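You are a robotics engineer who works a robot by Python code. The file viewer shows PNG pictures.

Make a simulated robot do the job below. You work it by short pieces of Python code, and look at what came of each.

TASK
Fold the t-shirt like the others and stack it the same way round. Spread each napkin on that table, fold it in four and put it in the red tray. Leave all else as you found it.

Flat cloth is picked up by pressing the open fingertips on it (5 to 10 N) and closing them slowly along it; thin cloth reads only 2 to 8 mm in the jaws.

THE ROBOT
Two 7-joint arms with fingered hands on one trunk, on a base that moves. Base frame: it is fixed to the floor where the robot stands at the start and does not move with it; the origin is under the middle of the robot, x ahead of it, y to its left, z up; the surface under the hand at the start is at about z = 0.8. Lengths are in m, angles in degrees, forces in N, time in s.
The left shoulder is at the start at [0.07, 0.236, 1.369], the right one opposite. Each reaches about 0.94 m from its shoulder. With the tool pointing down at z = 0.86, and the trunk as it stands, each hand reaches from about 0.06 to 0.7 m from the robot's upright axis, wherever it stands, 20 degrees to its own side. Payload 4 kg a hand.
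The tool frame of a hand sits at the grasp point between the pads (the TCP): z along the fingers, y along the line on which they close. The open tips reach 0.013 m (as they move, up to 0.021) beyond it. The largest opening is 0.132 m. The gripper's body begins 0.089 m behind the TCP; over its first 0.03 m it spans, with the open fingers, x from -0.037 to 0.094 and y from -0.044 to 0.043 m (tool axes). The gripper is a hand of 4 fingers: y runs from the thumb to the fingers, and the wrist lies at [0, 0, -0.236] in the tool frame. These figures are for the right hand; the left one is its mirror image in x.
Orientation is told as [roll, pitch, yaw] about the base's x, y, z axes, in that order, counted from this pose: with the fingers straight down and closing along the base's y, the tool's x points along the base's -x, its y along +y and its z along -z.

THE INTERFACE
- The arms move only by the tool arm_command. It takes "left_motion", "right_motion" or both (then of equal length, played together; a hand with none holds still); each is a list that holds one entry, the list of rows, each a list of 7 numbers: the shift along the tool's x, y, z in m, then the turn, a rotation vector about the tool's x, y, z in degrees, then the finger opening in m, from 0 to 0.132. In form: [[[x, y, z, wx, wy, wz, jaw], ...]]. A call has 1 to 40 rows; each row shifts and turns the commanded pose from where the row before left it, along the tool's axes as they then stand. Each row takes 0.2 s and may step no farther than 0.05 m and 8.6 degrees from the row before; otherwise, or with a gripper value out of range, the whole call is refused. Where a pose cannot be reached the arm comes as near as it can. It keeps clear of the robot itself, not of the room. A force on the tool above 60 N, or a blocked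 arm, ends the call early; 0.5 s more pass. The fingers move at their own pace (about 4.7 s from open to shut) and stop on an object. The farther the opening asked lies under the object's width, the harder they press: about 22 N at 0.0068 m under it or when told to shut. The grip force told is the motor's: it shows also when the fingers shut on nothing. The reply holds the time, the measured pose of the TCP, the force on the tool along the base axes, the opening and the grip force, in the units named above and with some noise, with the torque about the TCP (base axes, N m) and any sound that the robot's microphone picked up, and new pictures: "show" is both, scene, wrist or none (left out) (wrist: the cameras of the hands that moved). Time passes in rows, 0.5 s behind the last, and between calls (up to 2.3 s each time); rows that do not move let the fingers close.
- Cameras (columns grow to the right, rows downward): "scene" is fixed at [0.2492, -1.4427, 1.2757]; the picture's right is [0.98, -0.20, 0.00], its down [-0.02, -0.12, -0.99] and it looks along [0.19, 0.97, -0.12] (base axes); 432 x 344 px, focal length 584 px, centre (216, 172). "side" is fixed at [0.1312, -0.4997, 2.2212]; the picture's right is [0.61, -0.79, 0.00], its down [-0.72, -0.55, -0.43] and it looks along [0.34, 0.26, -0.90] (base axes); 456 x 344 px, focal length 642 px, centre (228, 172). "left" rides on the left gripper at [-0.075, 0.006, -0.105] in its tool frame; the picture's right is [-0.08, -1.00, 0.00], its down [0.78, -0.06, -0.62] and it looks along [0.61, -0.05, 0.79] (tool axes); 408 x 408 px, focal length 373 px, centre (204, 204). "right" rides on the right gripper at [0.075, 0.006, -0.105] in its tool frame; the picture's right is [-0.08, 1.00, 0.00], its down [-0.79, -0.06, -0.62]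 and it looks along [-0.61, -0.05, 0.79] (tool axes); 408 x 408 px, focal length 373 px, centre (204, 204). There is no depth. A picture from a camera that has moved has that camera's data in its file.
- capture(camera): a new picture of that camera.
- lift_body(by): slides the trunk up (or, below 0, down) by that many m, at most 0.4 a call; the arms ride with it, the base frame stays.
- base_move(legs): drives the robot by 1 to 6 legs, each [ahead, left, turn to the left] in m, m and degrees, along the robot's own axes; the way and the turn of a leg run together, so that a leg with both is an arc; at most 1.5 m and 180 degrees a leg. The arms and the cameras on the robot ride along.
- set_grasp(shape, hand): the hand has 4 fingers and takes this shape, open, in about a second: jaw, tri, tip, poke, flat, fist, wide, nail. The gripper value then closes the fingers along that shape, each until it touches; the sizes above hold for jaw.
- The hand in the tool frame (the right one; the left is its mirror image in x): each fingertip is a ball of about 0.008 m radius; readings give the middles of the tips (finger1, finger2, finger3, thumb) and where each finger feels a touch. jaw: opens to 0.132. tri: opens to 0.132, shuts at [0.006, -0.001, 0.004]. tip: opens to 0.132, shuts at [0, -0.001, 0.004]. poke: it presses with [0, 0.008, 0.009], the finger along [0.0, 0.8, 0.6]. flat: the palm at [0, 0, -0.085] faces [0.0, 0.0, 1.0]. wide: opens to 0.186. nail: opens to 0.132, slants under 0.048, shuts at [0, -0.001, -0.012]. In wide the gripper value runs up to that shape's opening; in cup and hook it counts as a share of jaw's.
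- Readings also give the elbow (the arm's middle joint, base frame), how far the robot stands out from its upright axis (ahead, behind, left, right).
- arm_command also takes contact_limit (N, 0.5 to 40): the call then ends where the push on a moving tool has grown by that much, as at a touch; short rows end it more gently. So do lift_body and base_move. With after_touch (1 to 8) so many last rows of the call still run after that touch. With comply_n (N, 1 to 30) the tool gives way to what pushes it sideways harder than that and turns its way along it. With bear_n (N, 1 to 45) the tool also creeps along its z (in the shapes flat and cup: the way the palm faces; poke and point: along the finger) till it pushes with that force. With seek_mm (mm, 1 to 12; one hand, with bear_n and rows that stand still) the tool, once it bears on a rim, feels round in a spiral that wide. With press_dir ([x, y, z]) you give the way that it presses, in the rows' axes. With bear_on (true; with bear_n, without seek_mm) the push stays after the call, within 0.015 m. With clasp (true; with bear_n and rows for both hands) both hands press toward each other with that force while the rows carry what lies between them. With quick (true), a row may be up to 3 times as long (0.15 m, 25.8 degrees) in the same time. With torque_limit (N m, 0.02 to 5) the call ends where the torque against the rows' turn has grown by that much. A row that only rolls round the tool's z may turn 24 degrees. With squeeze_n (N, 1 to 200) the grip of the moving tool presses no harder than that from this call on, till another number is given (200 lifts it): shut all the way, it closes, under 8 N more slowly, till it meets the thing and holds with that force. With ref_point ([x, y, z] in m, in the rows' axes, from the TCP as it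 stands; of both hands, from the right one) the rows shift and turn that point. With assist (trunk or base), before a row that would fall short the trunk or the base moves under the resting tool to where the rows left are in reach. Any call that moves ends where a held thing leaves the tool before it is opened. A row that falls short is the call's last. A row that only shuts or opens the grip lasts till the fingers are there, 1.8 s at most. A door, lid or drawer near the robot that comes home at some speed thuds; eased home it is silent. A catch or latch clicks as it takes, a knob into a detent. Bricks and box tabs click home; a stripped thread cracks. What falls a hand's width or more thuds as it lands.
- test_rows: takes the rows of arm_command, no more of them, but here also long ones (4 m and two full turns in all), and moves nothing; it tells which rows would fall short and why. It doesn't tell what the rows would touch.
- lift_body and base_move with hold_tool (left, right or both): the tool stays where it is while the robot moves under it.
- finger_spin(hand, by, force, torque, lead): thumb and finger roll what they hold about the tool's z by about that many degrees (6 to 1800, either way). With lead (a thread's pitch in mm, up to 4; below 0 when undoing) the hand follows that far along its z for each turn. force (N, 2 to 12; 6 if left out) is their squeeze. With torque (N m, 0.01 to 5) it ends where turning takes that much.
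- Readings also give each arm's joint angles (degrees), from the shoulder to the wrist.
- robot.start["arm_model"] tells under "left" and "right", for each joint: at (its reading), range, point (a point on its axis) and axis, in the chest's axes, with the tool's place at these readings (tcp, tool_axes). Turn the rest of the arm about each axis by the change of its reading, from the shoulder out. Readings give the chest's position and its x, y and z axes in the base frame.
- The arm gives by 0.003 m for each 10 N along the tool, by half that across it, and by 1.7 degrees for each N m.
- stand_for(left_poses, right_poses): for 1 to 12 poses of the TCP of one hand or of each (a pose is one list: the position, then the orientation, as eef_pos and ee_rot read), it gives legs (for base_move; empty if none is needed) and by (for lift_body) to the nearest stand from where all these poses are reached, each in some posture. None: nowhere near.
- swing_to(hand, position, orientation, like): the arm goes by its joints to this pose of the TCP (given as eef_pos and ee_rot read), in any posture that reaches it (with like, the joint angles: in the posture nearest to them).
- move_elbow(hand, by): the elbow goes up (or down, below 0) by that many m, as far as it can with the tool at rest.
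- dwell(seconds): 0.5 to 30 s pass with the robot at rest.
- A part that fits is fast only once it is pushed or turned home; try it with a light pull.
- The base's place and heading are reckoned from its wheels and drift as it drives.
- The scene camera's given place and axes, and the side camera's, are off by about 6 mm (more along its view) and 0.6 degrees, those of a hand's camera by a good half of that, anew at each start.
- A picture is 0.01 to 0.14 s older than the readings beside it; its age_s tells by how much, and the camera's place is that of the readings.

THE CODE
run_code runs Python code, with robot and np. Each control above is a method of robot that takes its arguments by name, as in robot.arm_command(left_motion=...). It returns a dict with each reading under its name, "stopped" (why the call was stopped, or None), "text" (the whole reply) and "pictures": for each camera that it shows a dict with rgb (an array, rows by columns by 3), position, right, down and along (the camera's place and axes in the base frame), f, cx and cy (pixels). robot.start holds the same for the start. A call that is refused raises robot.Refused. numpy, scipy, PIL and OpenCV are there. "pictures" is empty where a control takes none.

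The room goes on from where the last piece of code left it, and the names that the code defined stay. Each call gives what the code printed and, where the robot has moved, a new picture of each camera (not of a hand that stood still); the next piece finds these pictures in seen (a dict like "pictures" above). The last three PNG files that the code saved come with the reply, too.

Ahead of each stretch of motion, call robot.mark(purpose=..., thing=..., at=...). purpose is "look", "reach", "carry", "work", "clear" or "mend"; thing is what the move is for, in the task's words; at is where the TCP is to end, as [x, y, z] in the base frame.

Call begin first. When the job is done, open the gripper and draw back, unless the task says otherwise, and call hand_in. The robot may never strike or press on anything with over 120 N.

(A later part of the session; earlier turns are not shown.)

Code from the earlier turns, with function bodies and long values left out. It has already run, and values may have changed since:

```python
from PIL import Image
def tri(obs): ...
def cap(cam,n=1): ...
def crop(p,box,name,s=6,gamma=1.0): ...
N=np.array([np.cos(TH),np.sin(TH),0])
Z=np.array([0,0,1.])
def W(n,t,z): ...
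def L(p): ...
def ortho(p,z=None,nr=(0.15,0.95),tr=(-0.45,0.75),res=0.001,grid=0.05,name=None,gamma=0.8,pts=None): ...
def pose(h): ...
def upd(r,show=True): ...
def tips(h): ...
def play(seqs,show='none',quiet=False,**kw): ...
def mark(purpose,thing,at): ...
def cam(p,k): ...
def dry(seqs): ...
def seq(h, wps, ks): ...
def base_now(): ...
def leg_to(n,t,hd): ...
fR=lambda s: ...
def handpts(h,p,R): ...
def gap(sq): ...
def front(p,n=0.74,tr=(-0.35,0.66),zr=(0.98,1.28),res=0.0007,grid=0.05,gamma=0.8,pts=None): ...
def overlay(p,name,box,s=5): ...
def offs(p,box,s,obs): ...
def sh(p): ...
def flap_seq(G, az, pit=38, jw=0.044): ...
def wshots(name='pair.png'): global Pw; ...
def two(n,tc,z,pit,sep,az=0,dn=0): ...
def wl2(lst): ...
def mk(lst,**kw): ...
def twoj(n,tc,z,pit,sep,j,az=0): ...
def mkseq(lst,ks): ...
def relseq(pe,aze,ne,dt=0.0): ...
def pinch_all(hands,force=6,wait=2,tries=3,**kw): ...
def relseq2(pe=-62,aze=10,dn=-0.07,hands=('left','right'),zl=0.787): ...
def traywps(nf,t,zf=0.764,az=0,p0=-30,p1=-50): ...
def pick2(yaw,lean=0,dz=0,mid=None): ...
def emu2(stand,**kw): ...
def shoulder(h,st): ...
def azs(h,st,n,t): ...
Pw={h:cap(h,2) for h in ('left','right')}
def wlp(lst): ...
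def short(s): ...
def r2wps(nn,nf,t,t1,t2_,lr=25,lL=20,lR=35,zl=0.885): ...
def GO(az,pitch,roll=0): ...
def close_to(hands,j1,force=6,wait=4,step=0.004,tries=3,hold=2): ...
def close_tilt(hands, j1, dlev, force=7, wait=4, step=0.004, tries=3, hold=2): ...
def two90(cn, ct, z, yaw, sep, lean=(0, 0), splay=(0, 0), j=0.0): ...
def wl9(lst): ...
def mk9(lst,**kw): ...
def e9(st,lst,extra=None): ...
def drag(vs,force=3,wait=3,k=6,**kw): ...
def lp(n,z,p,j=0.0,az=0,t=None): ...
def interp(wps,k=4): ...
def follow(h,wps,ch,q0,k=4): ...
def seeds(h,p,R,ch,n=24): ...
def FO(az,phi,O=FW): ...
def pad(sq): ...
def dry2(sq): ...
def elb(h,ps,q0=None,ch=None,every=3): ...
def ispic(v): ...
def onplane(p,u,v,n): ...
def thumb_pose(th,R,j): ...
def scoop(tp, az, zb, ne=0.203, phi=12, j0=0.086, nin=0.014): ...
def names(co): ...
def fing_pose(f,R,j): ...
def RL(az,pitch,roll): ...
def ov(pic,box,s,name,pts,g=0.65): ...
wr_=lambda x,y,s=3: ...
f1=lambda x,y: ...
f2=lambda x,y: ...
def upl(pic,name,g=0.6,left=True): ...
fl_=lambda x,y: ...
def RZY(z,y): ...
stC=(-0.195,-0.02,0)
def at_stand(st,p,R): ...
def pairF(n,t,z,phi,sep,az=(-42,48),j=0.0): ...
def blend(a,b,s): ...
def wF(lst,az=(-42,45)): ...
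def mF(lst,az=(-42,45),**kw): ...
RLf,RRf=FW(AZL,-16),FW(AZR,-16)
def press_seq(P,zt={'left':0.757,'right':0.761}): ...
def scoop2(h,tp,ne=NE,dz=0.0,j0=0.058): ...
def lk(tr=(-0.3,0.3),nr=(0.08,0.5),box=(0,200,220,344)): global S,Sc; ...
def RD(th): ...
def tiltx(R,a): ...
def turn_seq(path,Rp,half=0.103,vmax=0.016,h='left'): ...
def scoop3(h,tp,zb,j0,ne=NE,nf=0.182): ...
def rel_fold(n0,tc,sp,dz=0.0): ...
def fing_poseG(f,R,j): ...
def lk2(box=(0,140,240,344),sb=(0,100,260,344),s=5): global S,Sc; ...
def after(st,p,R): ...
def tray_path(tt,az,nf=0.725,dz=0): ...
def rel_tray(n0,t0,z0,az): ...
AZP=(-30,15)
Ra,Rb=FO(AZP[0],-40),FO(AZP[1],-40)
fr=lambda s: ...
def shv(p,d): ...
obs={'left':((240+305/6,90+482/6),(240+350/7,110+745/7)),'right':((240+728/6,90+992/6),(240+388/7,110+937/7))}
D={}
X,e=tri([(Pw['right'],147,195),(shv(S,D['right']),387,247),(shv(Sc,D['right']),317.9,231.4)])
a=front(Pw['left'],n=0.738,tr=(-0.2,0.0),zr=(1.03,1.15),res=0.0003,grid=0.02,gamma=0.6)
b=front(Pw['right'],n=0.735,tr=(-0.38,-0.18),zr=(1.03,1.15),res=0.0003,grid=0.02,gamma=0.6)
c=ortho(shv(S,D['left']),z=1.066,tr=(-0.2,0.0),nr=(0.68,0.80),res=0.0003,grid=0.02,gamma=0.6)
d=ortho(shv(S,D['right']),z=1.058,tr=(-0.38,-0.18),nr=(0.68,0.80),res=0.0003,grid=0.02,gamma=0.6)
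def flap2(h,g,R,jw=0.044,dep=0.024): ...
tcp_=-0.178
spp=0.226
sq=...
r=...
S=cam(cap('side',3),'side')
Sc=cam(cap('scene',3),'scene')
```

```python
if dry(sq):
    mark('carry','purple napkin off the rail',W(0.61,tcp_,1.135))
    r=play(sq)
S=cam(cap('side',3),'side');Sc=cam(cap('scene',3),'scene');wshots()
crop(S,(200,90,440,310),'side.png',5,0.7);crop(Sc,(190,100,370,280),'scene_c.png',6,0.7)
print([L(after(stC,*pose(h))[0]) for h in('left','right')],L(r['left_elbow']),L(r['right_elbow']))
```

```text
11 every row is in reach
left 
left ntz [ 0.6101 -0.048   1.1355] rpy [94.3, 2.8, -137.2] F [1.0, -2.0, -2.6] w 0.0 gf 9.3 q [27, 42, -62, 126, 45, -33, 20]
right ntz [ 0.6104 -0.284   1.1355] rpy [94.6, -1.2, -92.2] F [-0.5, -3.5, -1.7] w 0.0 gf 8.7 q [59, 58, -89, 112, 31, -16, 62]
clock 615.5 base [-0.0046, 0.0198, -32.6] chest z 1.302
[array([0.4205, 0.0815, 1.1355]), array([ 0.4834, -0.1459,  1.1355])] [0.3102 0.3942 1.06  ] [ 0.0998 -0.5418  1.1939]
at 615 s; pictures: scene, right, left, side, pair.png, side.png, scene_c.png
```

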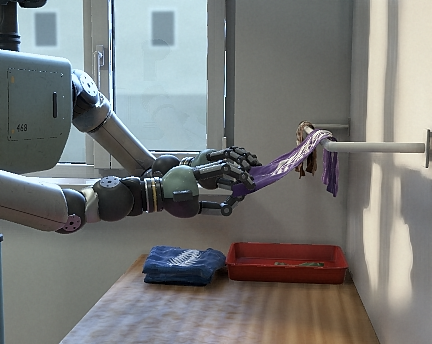

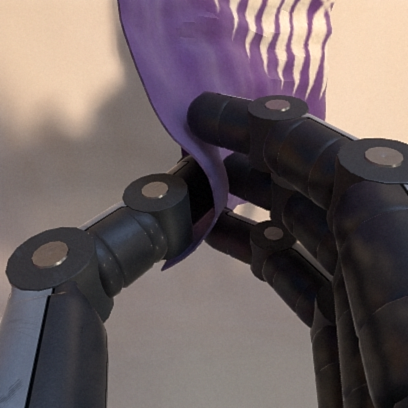

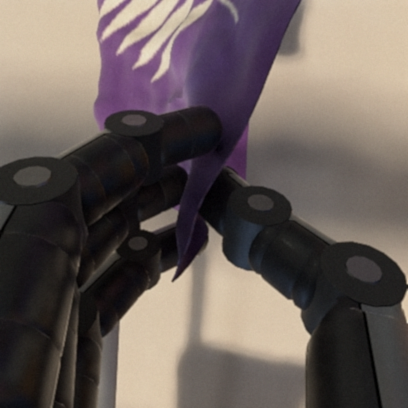

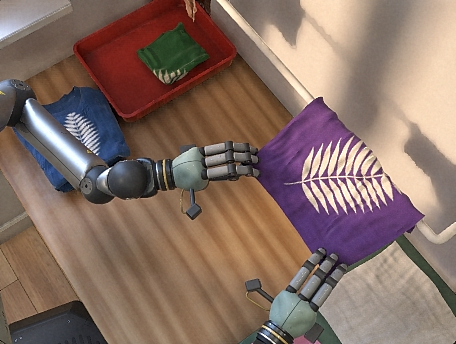

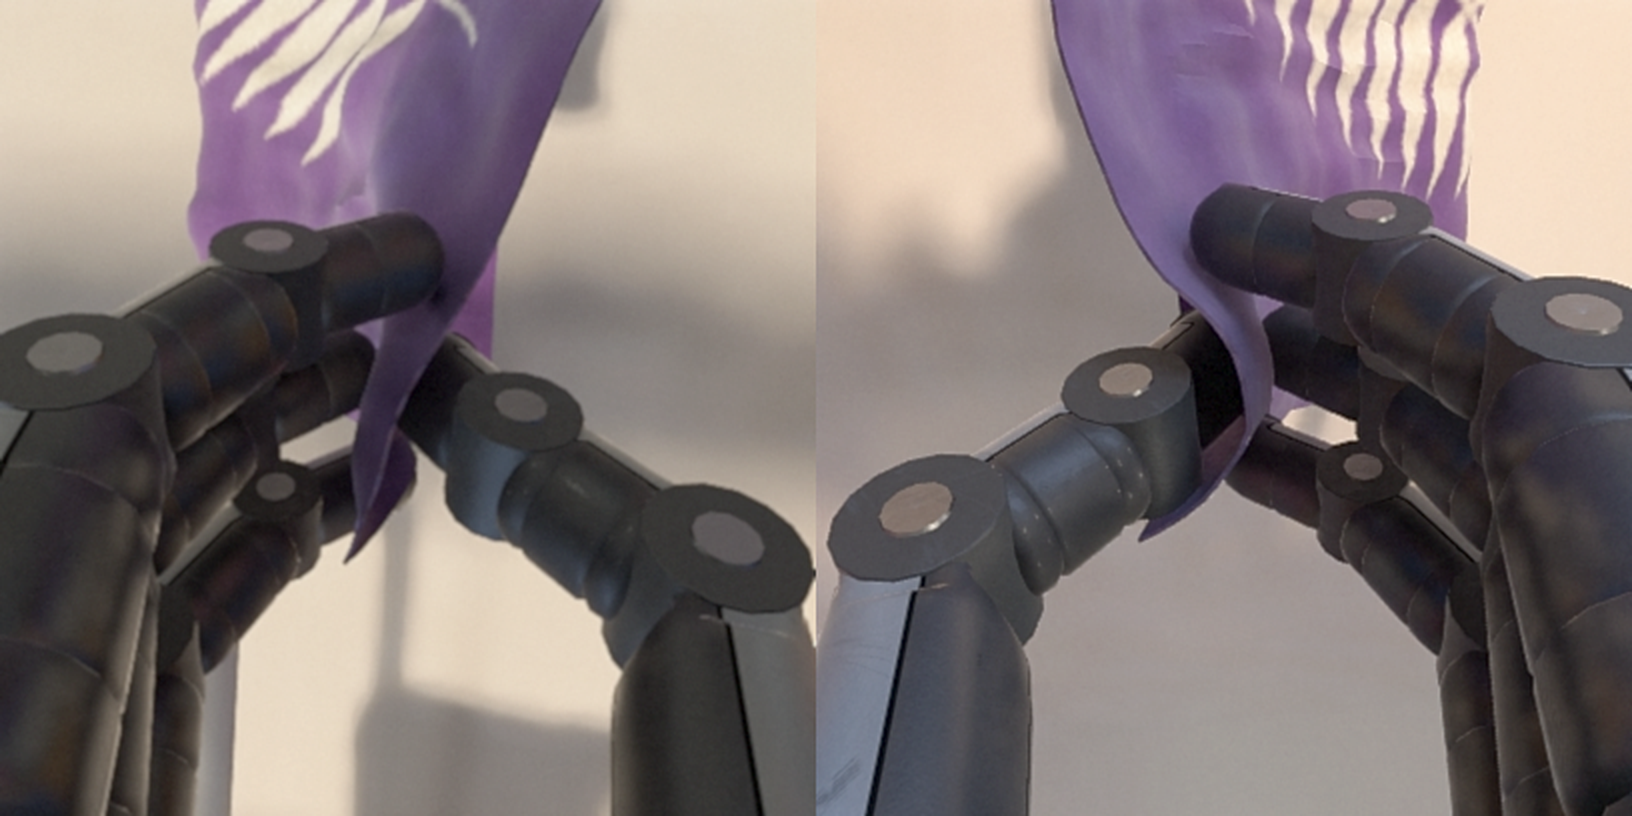

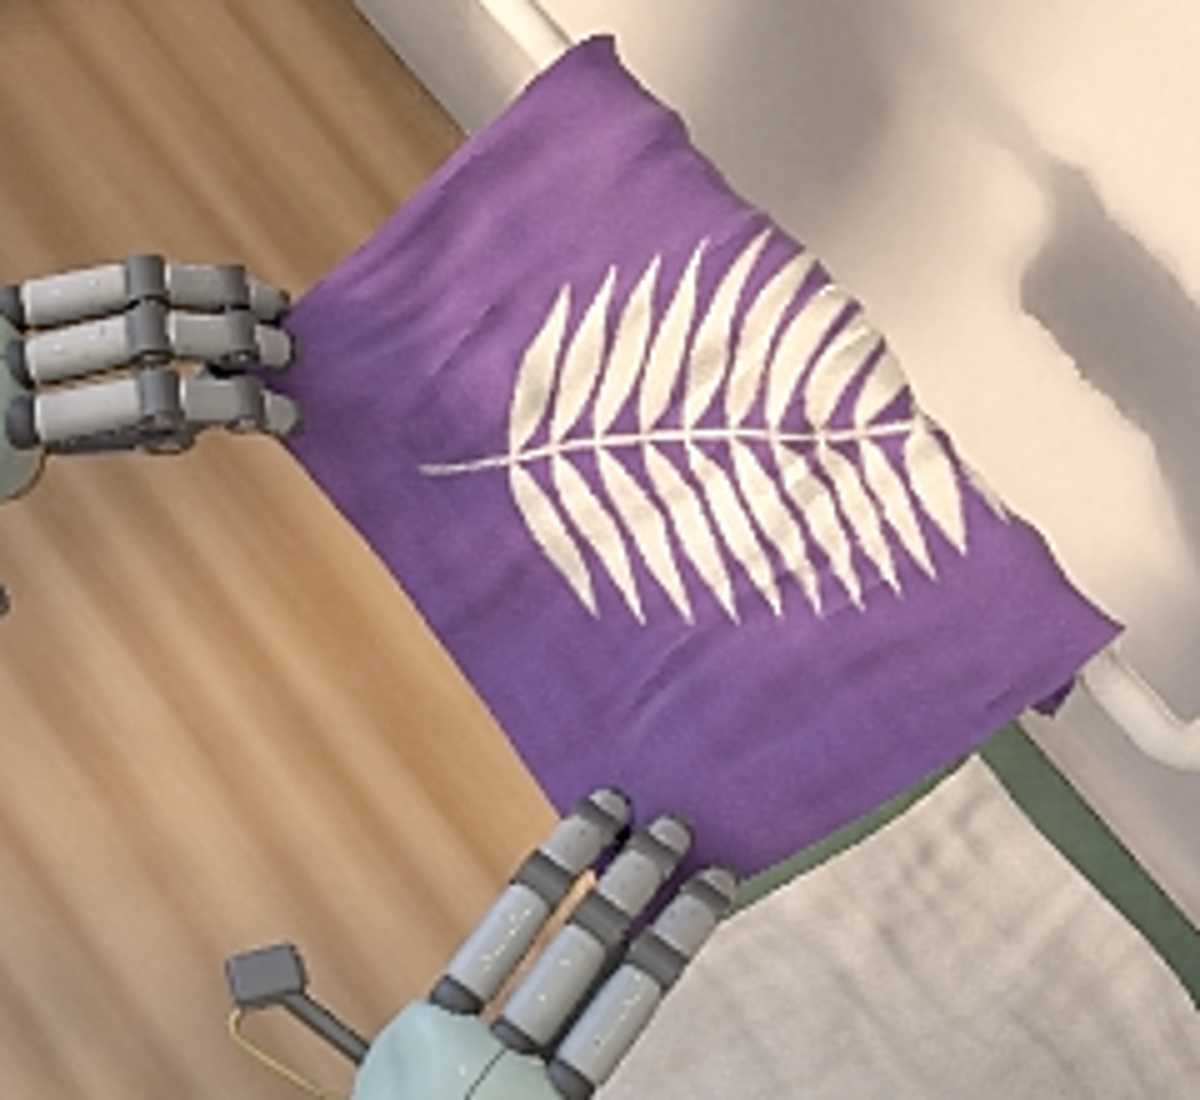

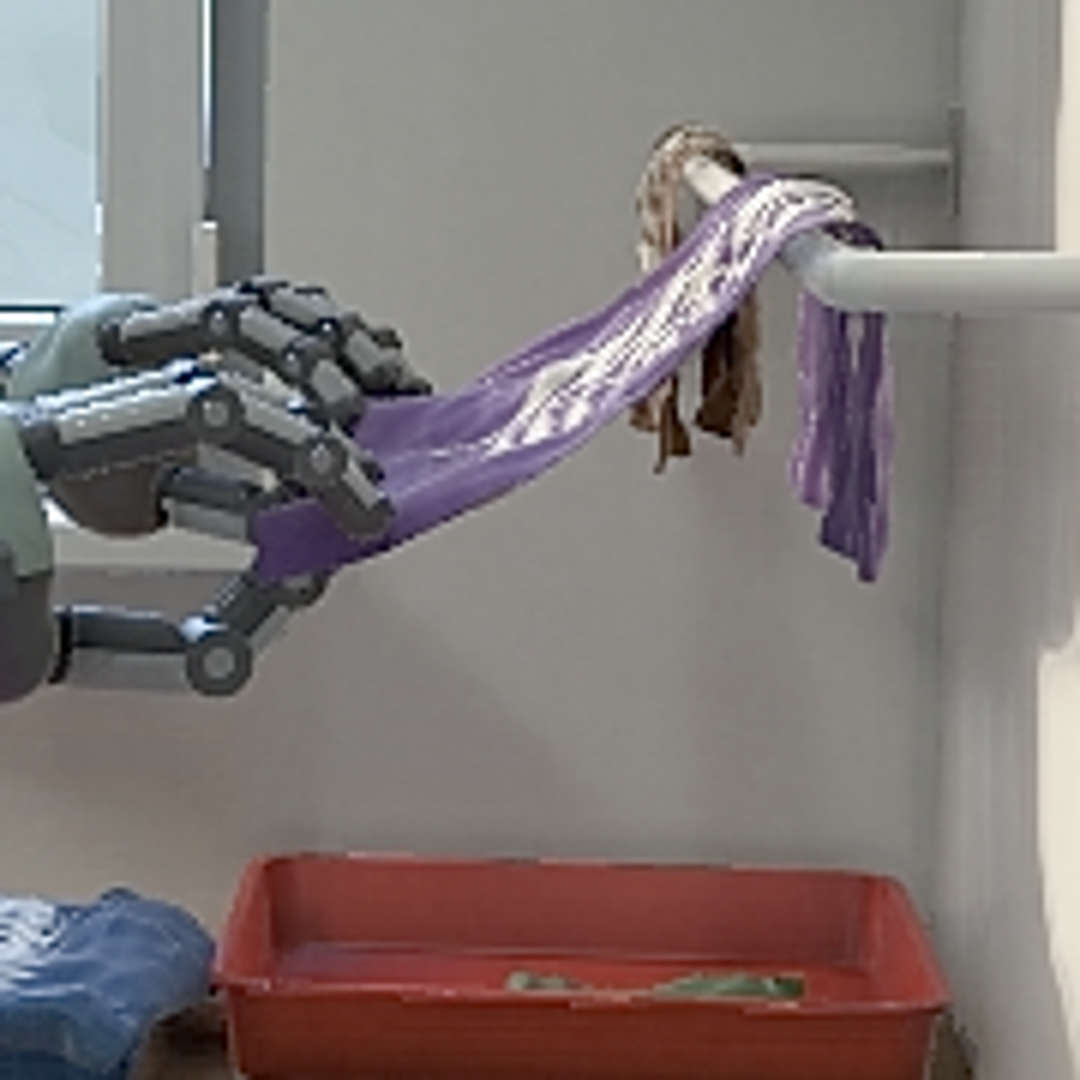

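```python
mark('carry','purple napkin to the table',after(stC,*pose('left'))[0])
r=upd(robot.base_move(legs=[leg_to(*stC)]));print(base_now())
lk2(box=(60,130,330,344),sb=(60,100,340,344),s=4)
```

```text
left ntz [0.4195 0.0842 1.1354] rpy [94.3, 2.8, -121.3] F [1.5, -1.4, -2.5] w 0.0 gf 9.2 q [27, 42, -62, 126, 45, -33, 20]
right ntz [ 0.4842 -0.1426  1.135 ] rpy [94.6, -1.2, -76.3] F [0.2, -3.2, -1.6] w 0.0 gf 8.9 q [59, 58, -89, 112, 31, -16, 62]
clock 617.6 base [-0.1903, 0.0331, -16.5] chest z 1.3019
(np.float64(-0.19157740876833995), np.float64(-0.024653528137132508), np.float64(0.6999999999999993))
at 619 s; pictures: scene, right, left, side, side.png, scene_c.png, pair.png
```

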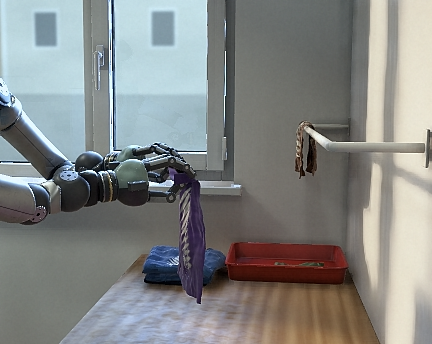

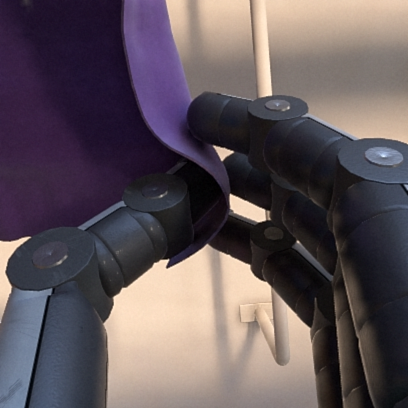

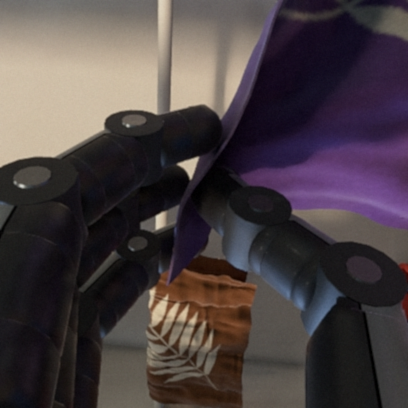

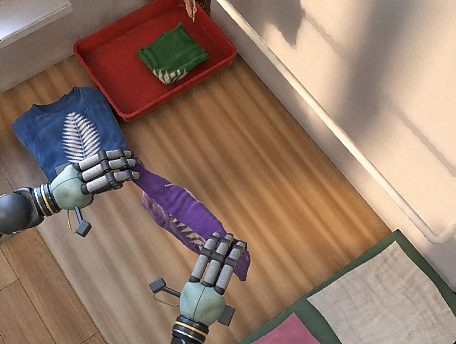

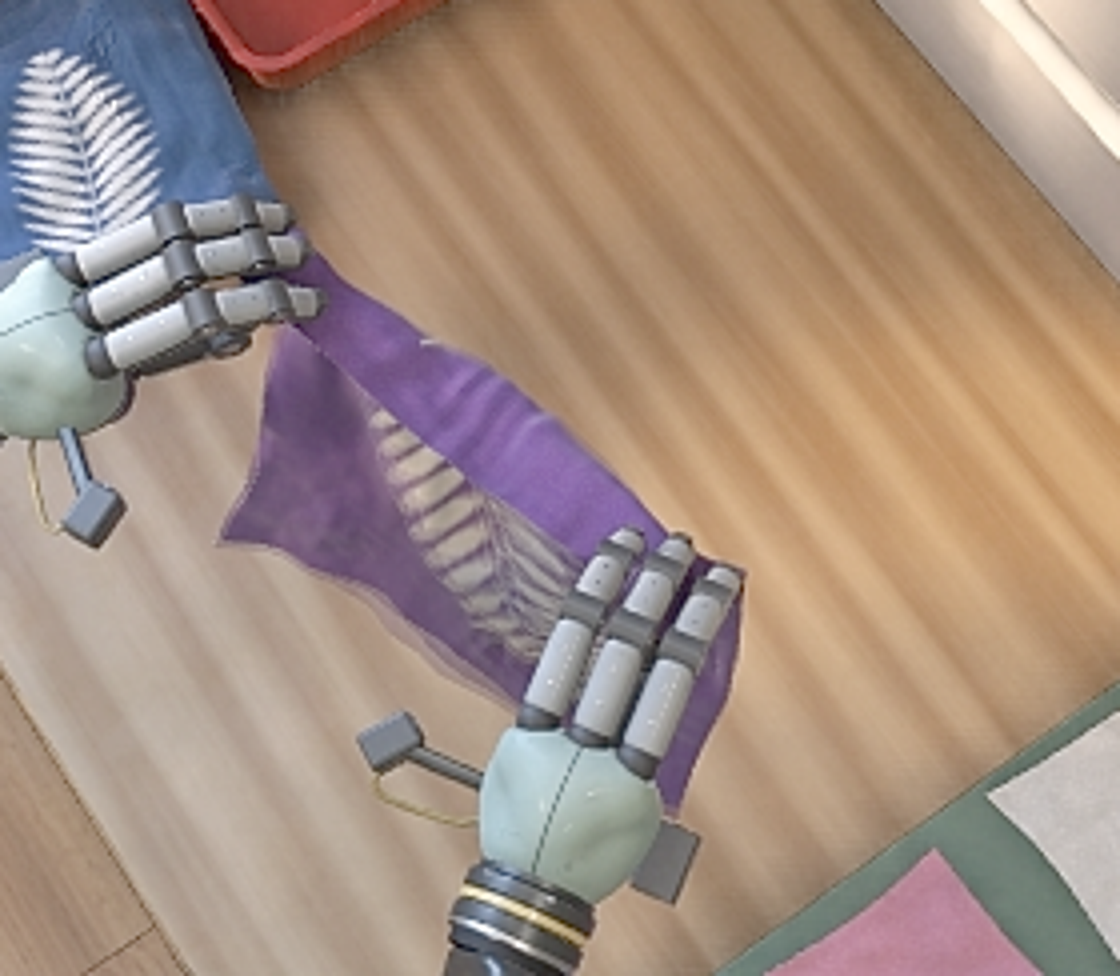

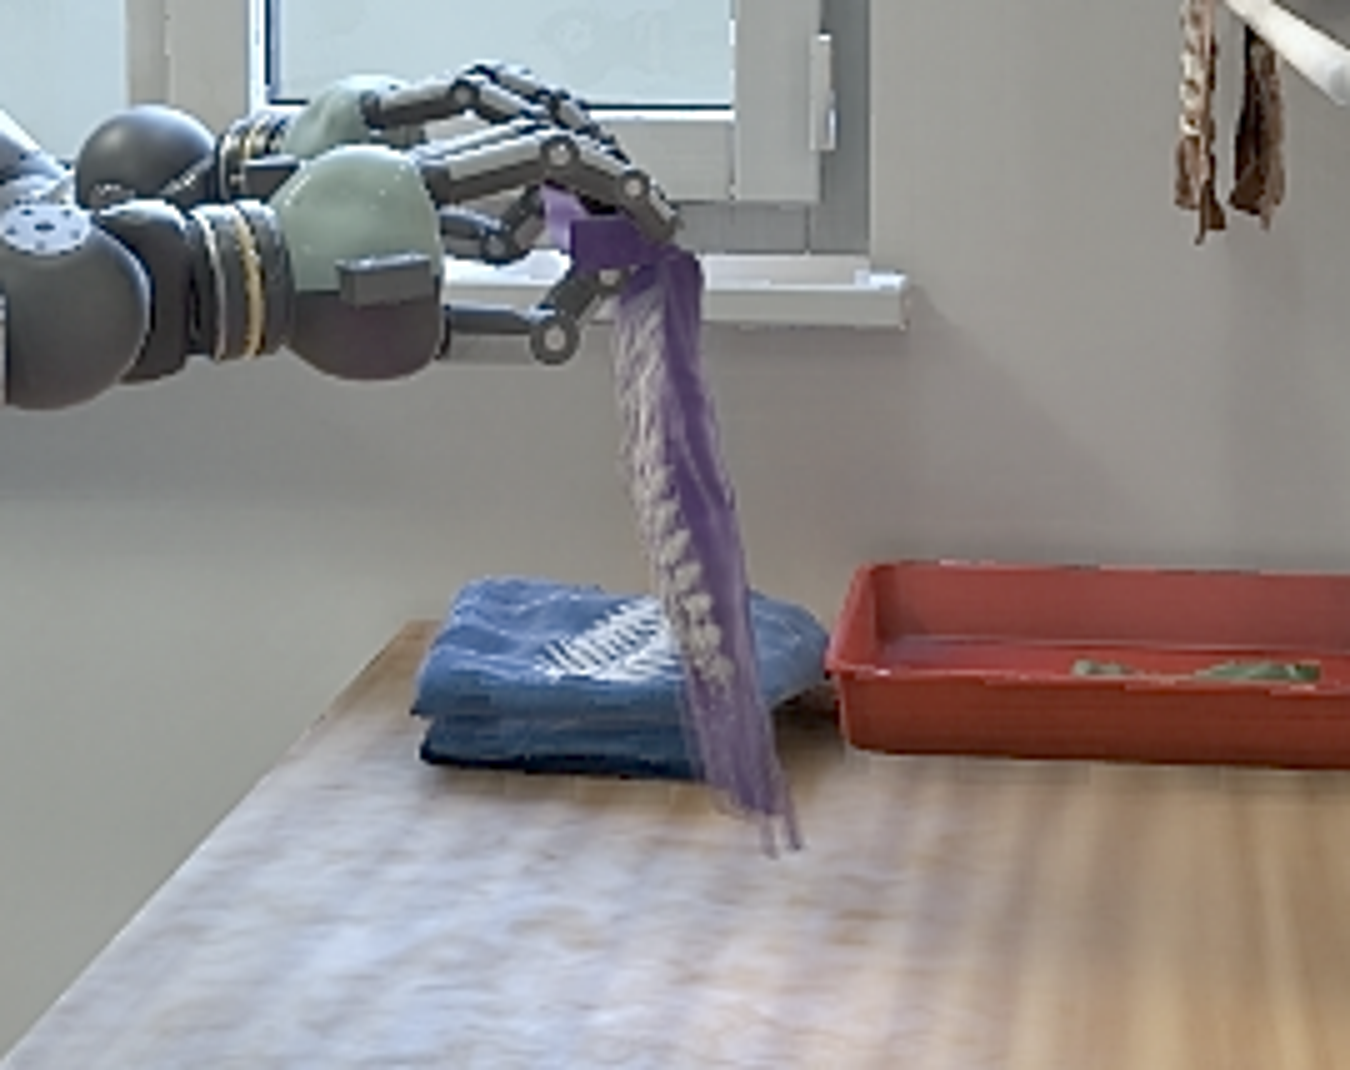

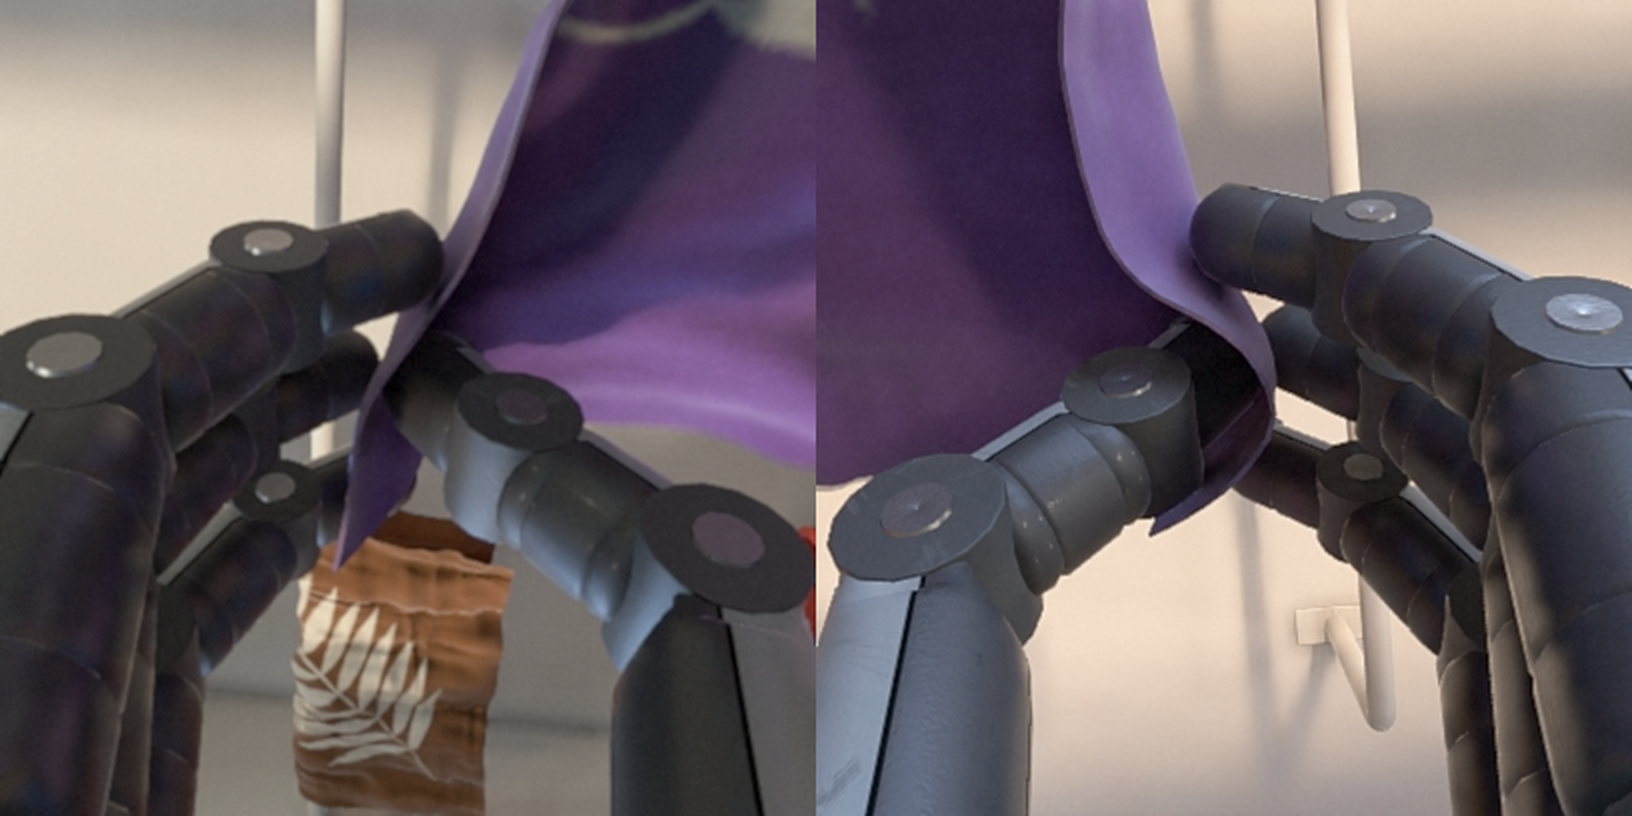

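```python
tc=0.0;sp=0.238
lst=[(0.52,-0.008,1.095,25,sp),(0.555,tc,1.045,36,sp),(0.50,tc,1.0,38,sp),(0.37,tc,0.895,42,sp),(0.242,tc,0.793,48,sp)]
sq=mF(lst,AZP,vmax=0.021)
print(gap(sq));elb('left',sq['left'],every=8);elb('right',sq['right'],every=8)
if dry(sq):
    mark('work','purple napkin: spread it on the table',W(0.242,tc,0.793))
    r=play(sq);lk(nr=(0.15,0.6))
```

```text
0.135
0 [ 27  41 -62 125  45 -34  20] 0.0 elb [0.01 0.43 1.06]
8 [ 36  50 -55 122   9 -40  57] 0.0 elb [0.03 0.47 1.12]
16 [ 51  45 -50  98 -34 -21  88] 0.0 elb [0.09 0.45 1.15]
24 [ 41  49 -51 103 -32 -22  90] 0.0 elb [0.05 0.46 1.13]
32 [ 24  56 -54 114 -18 -25  84] 0.0 elb [-0.02  0.49  1.11]
40 [ 10  58 -58 117  -4 -24  75] 0.0 elb [-0.08  0.5   1.1 ]
45 [  7  58 -59 116  -1 -23  73] 0.0 elb [-0.09  0.5   1.1 ]
0 [ 59  58 -88 112  30 -16  62] 0.0 elb [ 0.06 -0.53  1.19]
8 [ 60  56 -81 116  13 -34  72] 0.0 elb [ 0.07 -0.52  1.2 ]
16 [ 65  43 -69 104 -31 -44 103] 0.0 elb [ 0.13 -0.47  1.2 ]
24 [ 54  44 -68 108 -32 -47 104] 0.0 elb [ 0.1  -0.47  1.15]
32 [ 40  50 -75 118  -9 -53  89] 0.0 elb [ 0.04 -0.5   1.12]
40 [ 27  51 -84 120  17 -53  70] 0.0 elb [-0.01 -0.5   1.09]
45 [ 22  50 -84 120  22 -51  65] 0.0 elb [-0.02 -0.5   1.08]
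46 every row is in reach
left 
left ntz [0.2424 0.119  0.7926] rpy [46.3, -21.9, -128.4] F [1.9, 0.3, -2.1] w 0.0 gf 8.9 q [12, 60, -66, 116, 2, -23, 74]
right ntz [ 0.2415 -0.1184  0.7936] rpy [42.9, 11.3, -97.0] F [1.1, -1.6, 0.1] w 0.0 gf 9.2 q [43, 49, -108, 120, 28, -54, 76]
clock 630.9 base [-0.1902, 0.033, -16.5] chest z 1.3026
at 631 s; pictures: scene, right, left, side, o_side.png, scene_c.png, pair.png
```

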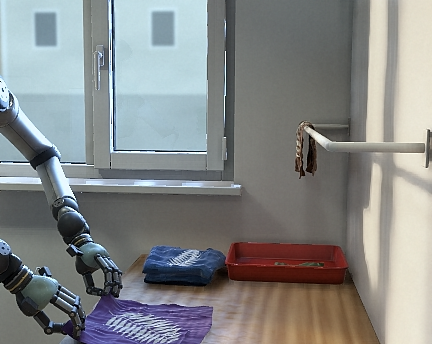

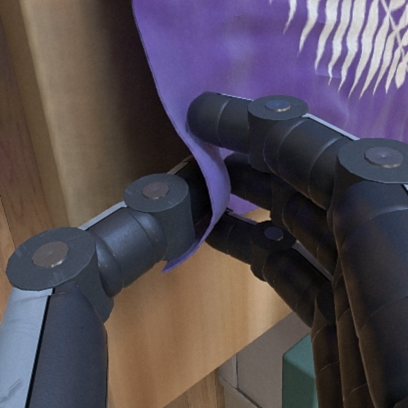

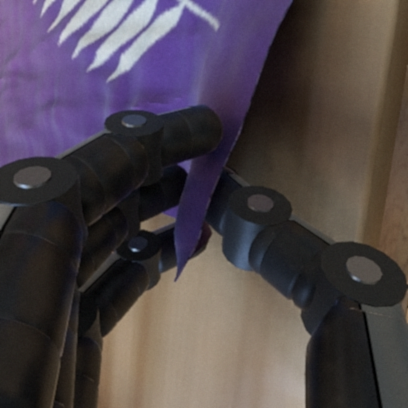

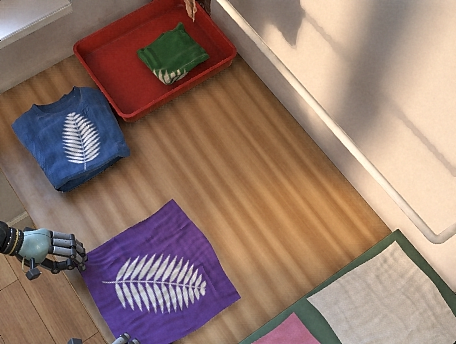

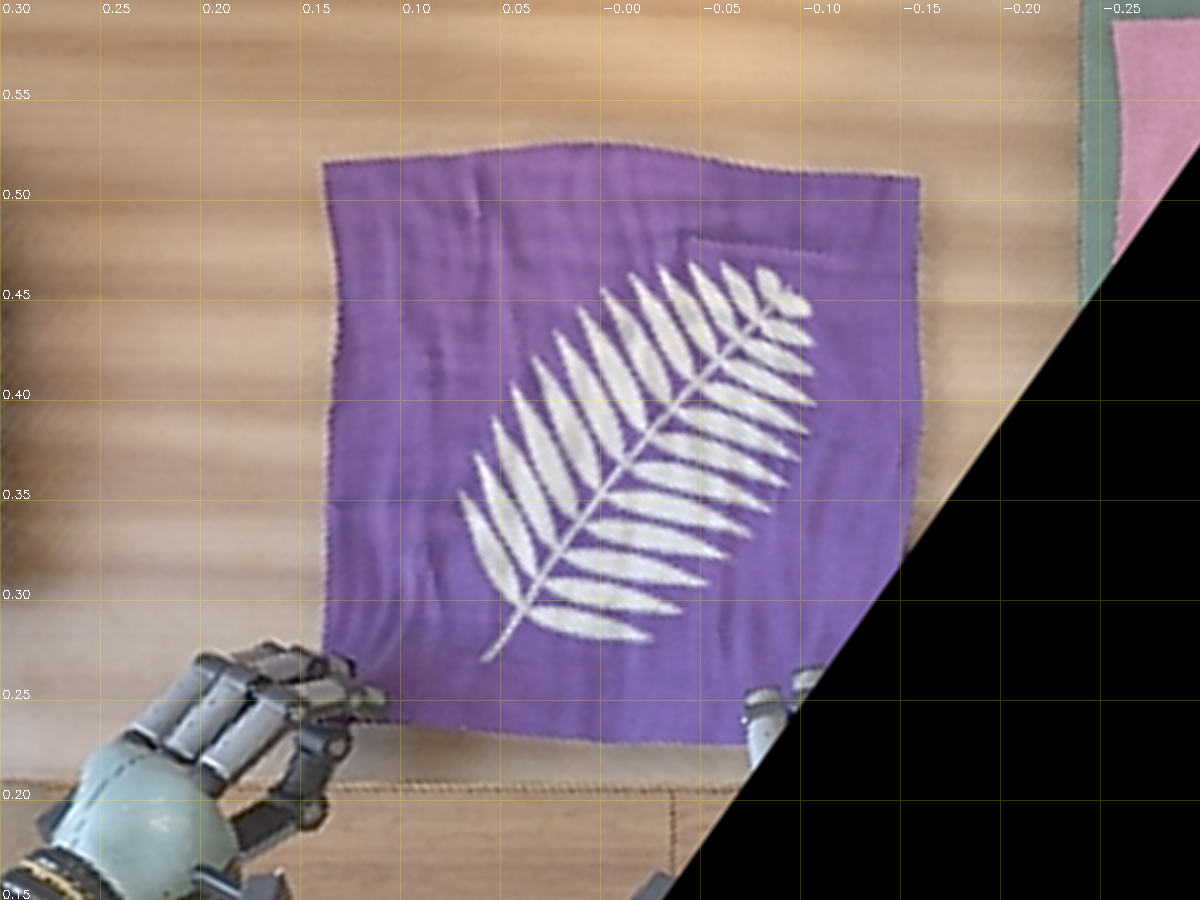

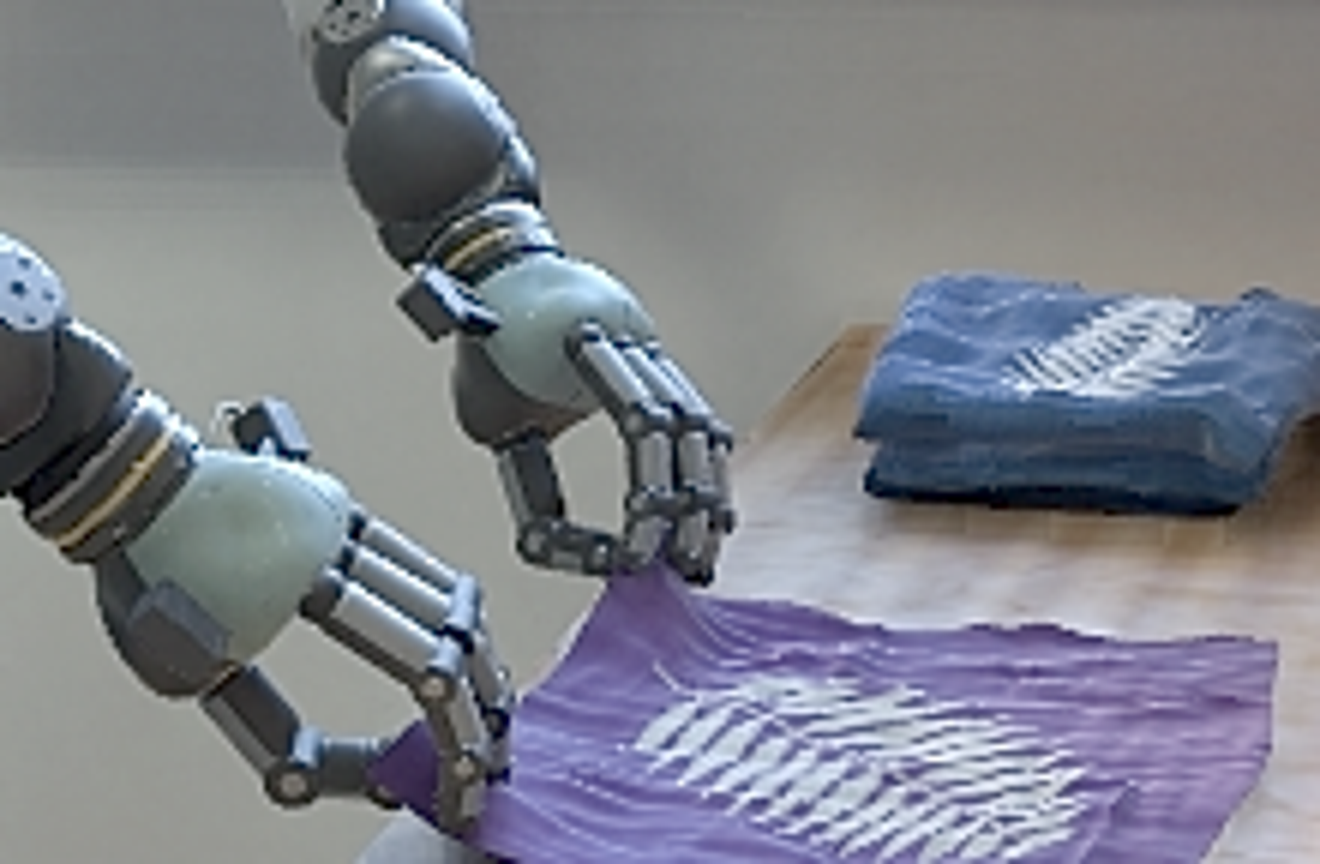

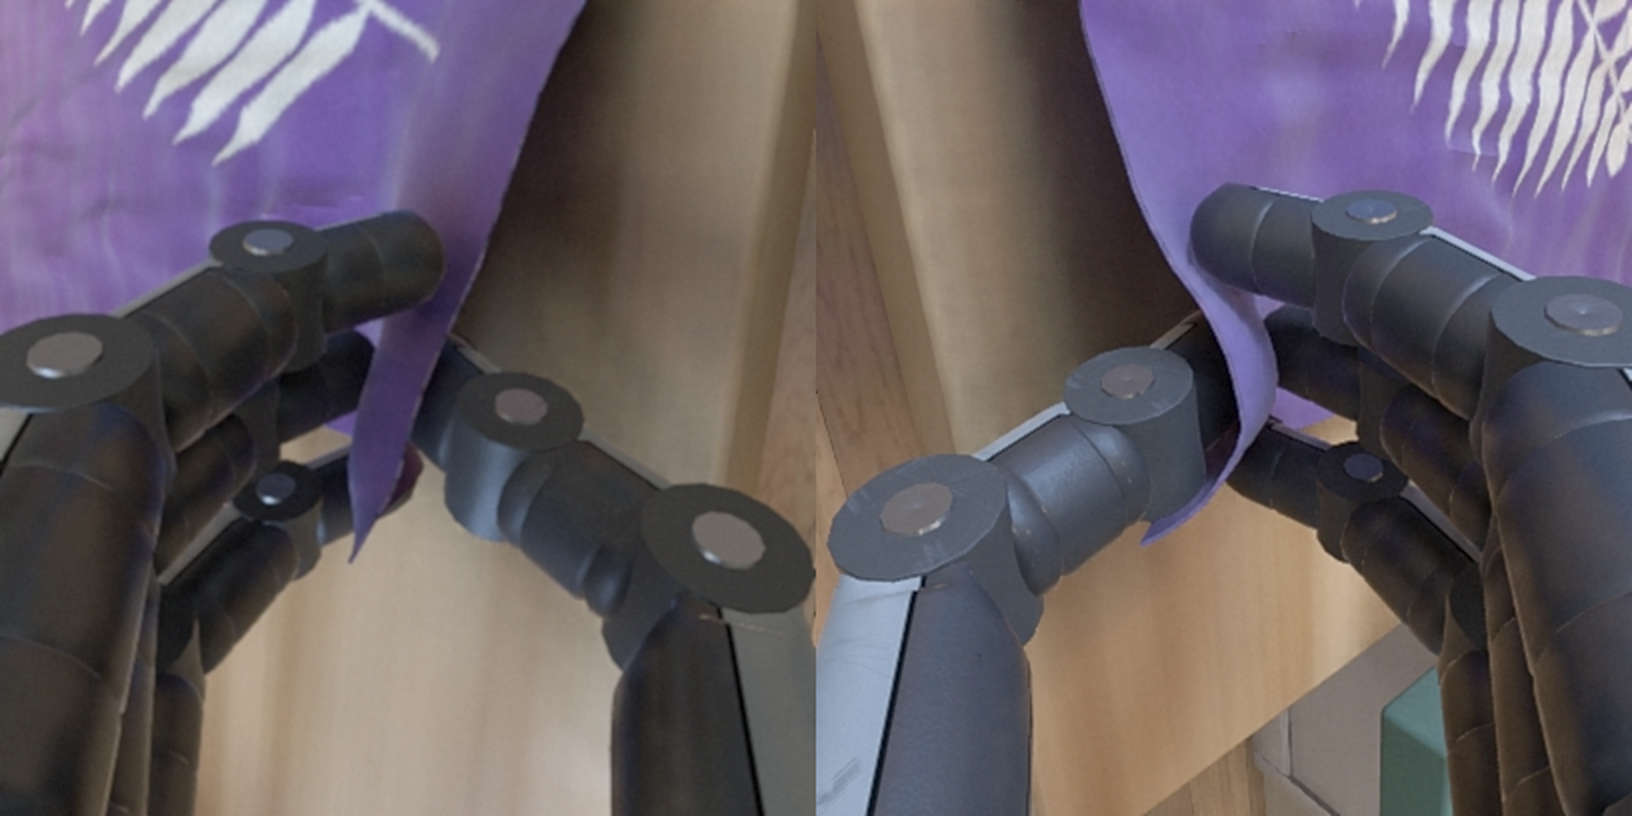

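```python
print(L(RLf.T).round(2),L(RRf.T).round(2))
def rel_spread(tc,sp,az):
    w=wF([(0.236,tc,.791,48,sp,.006),(0.226,tc,.791,48,sp,.026),(0.18,tc,.788,52,sp,.034)],az)
    w2=wF([(0.155,tc,.787,26,sp,.052)],((az[0]-42)/2,(az[1]+42)/2))
    return {h:seq(h,w[h]+w2[h],[2,4,4,4]) for h in w}
sq=rel_spread(tc,sp,AZP)
if dry(sq):
    mark('clear','purple napkin: let it lie spread',W(0.155,tc,0.787))
    r=play(sq);lk(nr=(0.15,0.6))
```

```text
[[ 0.67  0.74  0.  ]
 [ 0.2  -0.18  0.96]
 [ 0.71 -0.64 -0.28]] [[-0.67  0.74  0.  ]
 [ 0.2   0.18  0.96]
 [ 0.71  0.64 -0.28]]
14 every row is in reach
left 
left ntz [0.1548 0.1188 0.7866] rpy [68.1, -14.8, -140.0] F [1.9, -0.1, -2.3] w 0.0492 gf 0.2 q [-6, 58, -72, 111, 34, 3, 45]
right ntz [ 0.156  -0.119   0.7861] rpy [67.0, 11.8, -81.0] F [1.4, -2.7, -0.9] w 0.0498 gf 0.0 q [25, 48, -119, 110, 67, -15, 46]
clock 634.3 base [-0.1902, 0.033, -16.5] chest z 1.302
at 634 s; pictures: scene, right, left, side, o_side.png, scene_c.png, pair.png
```

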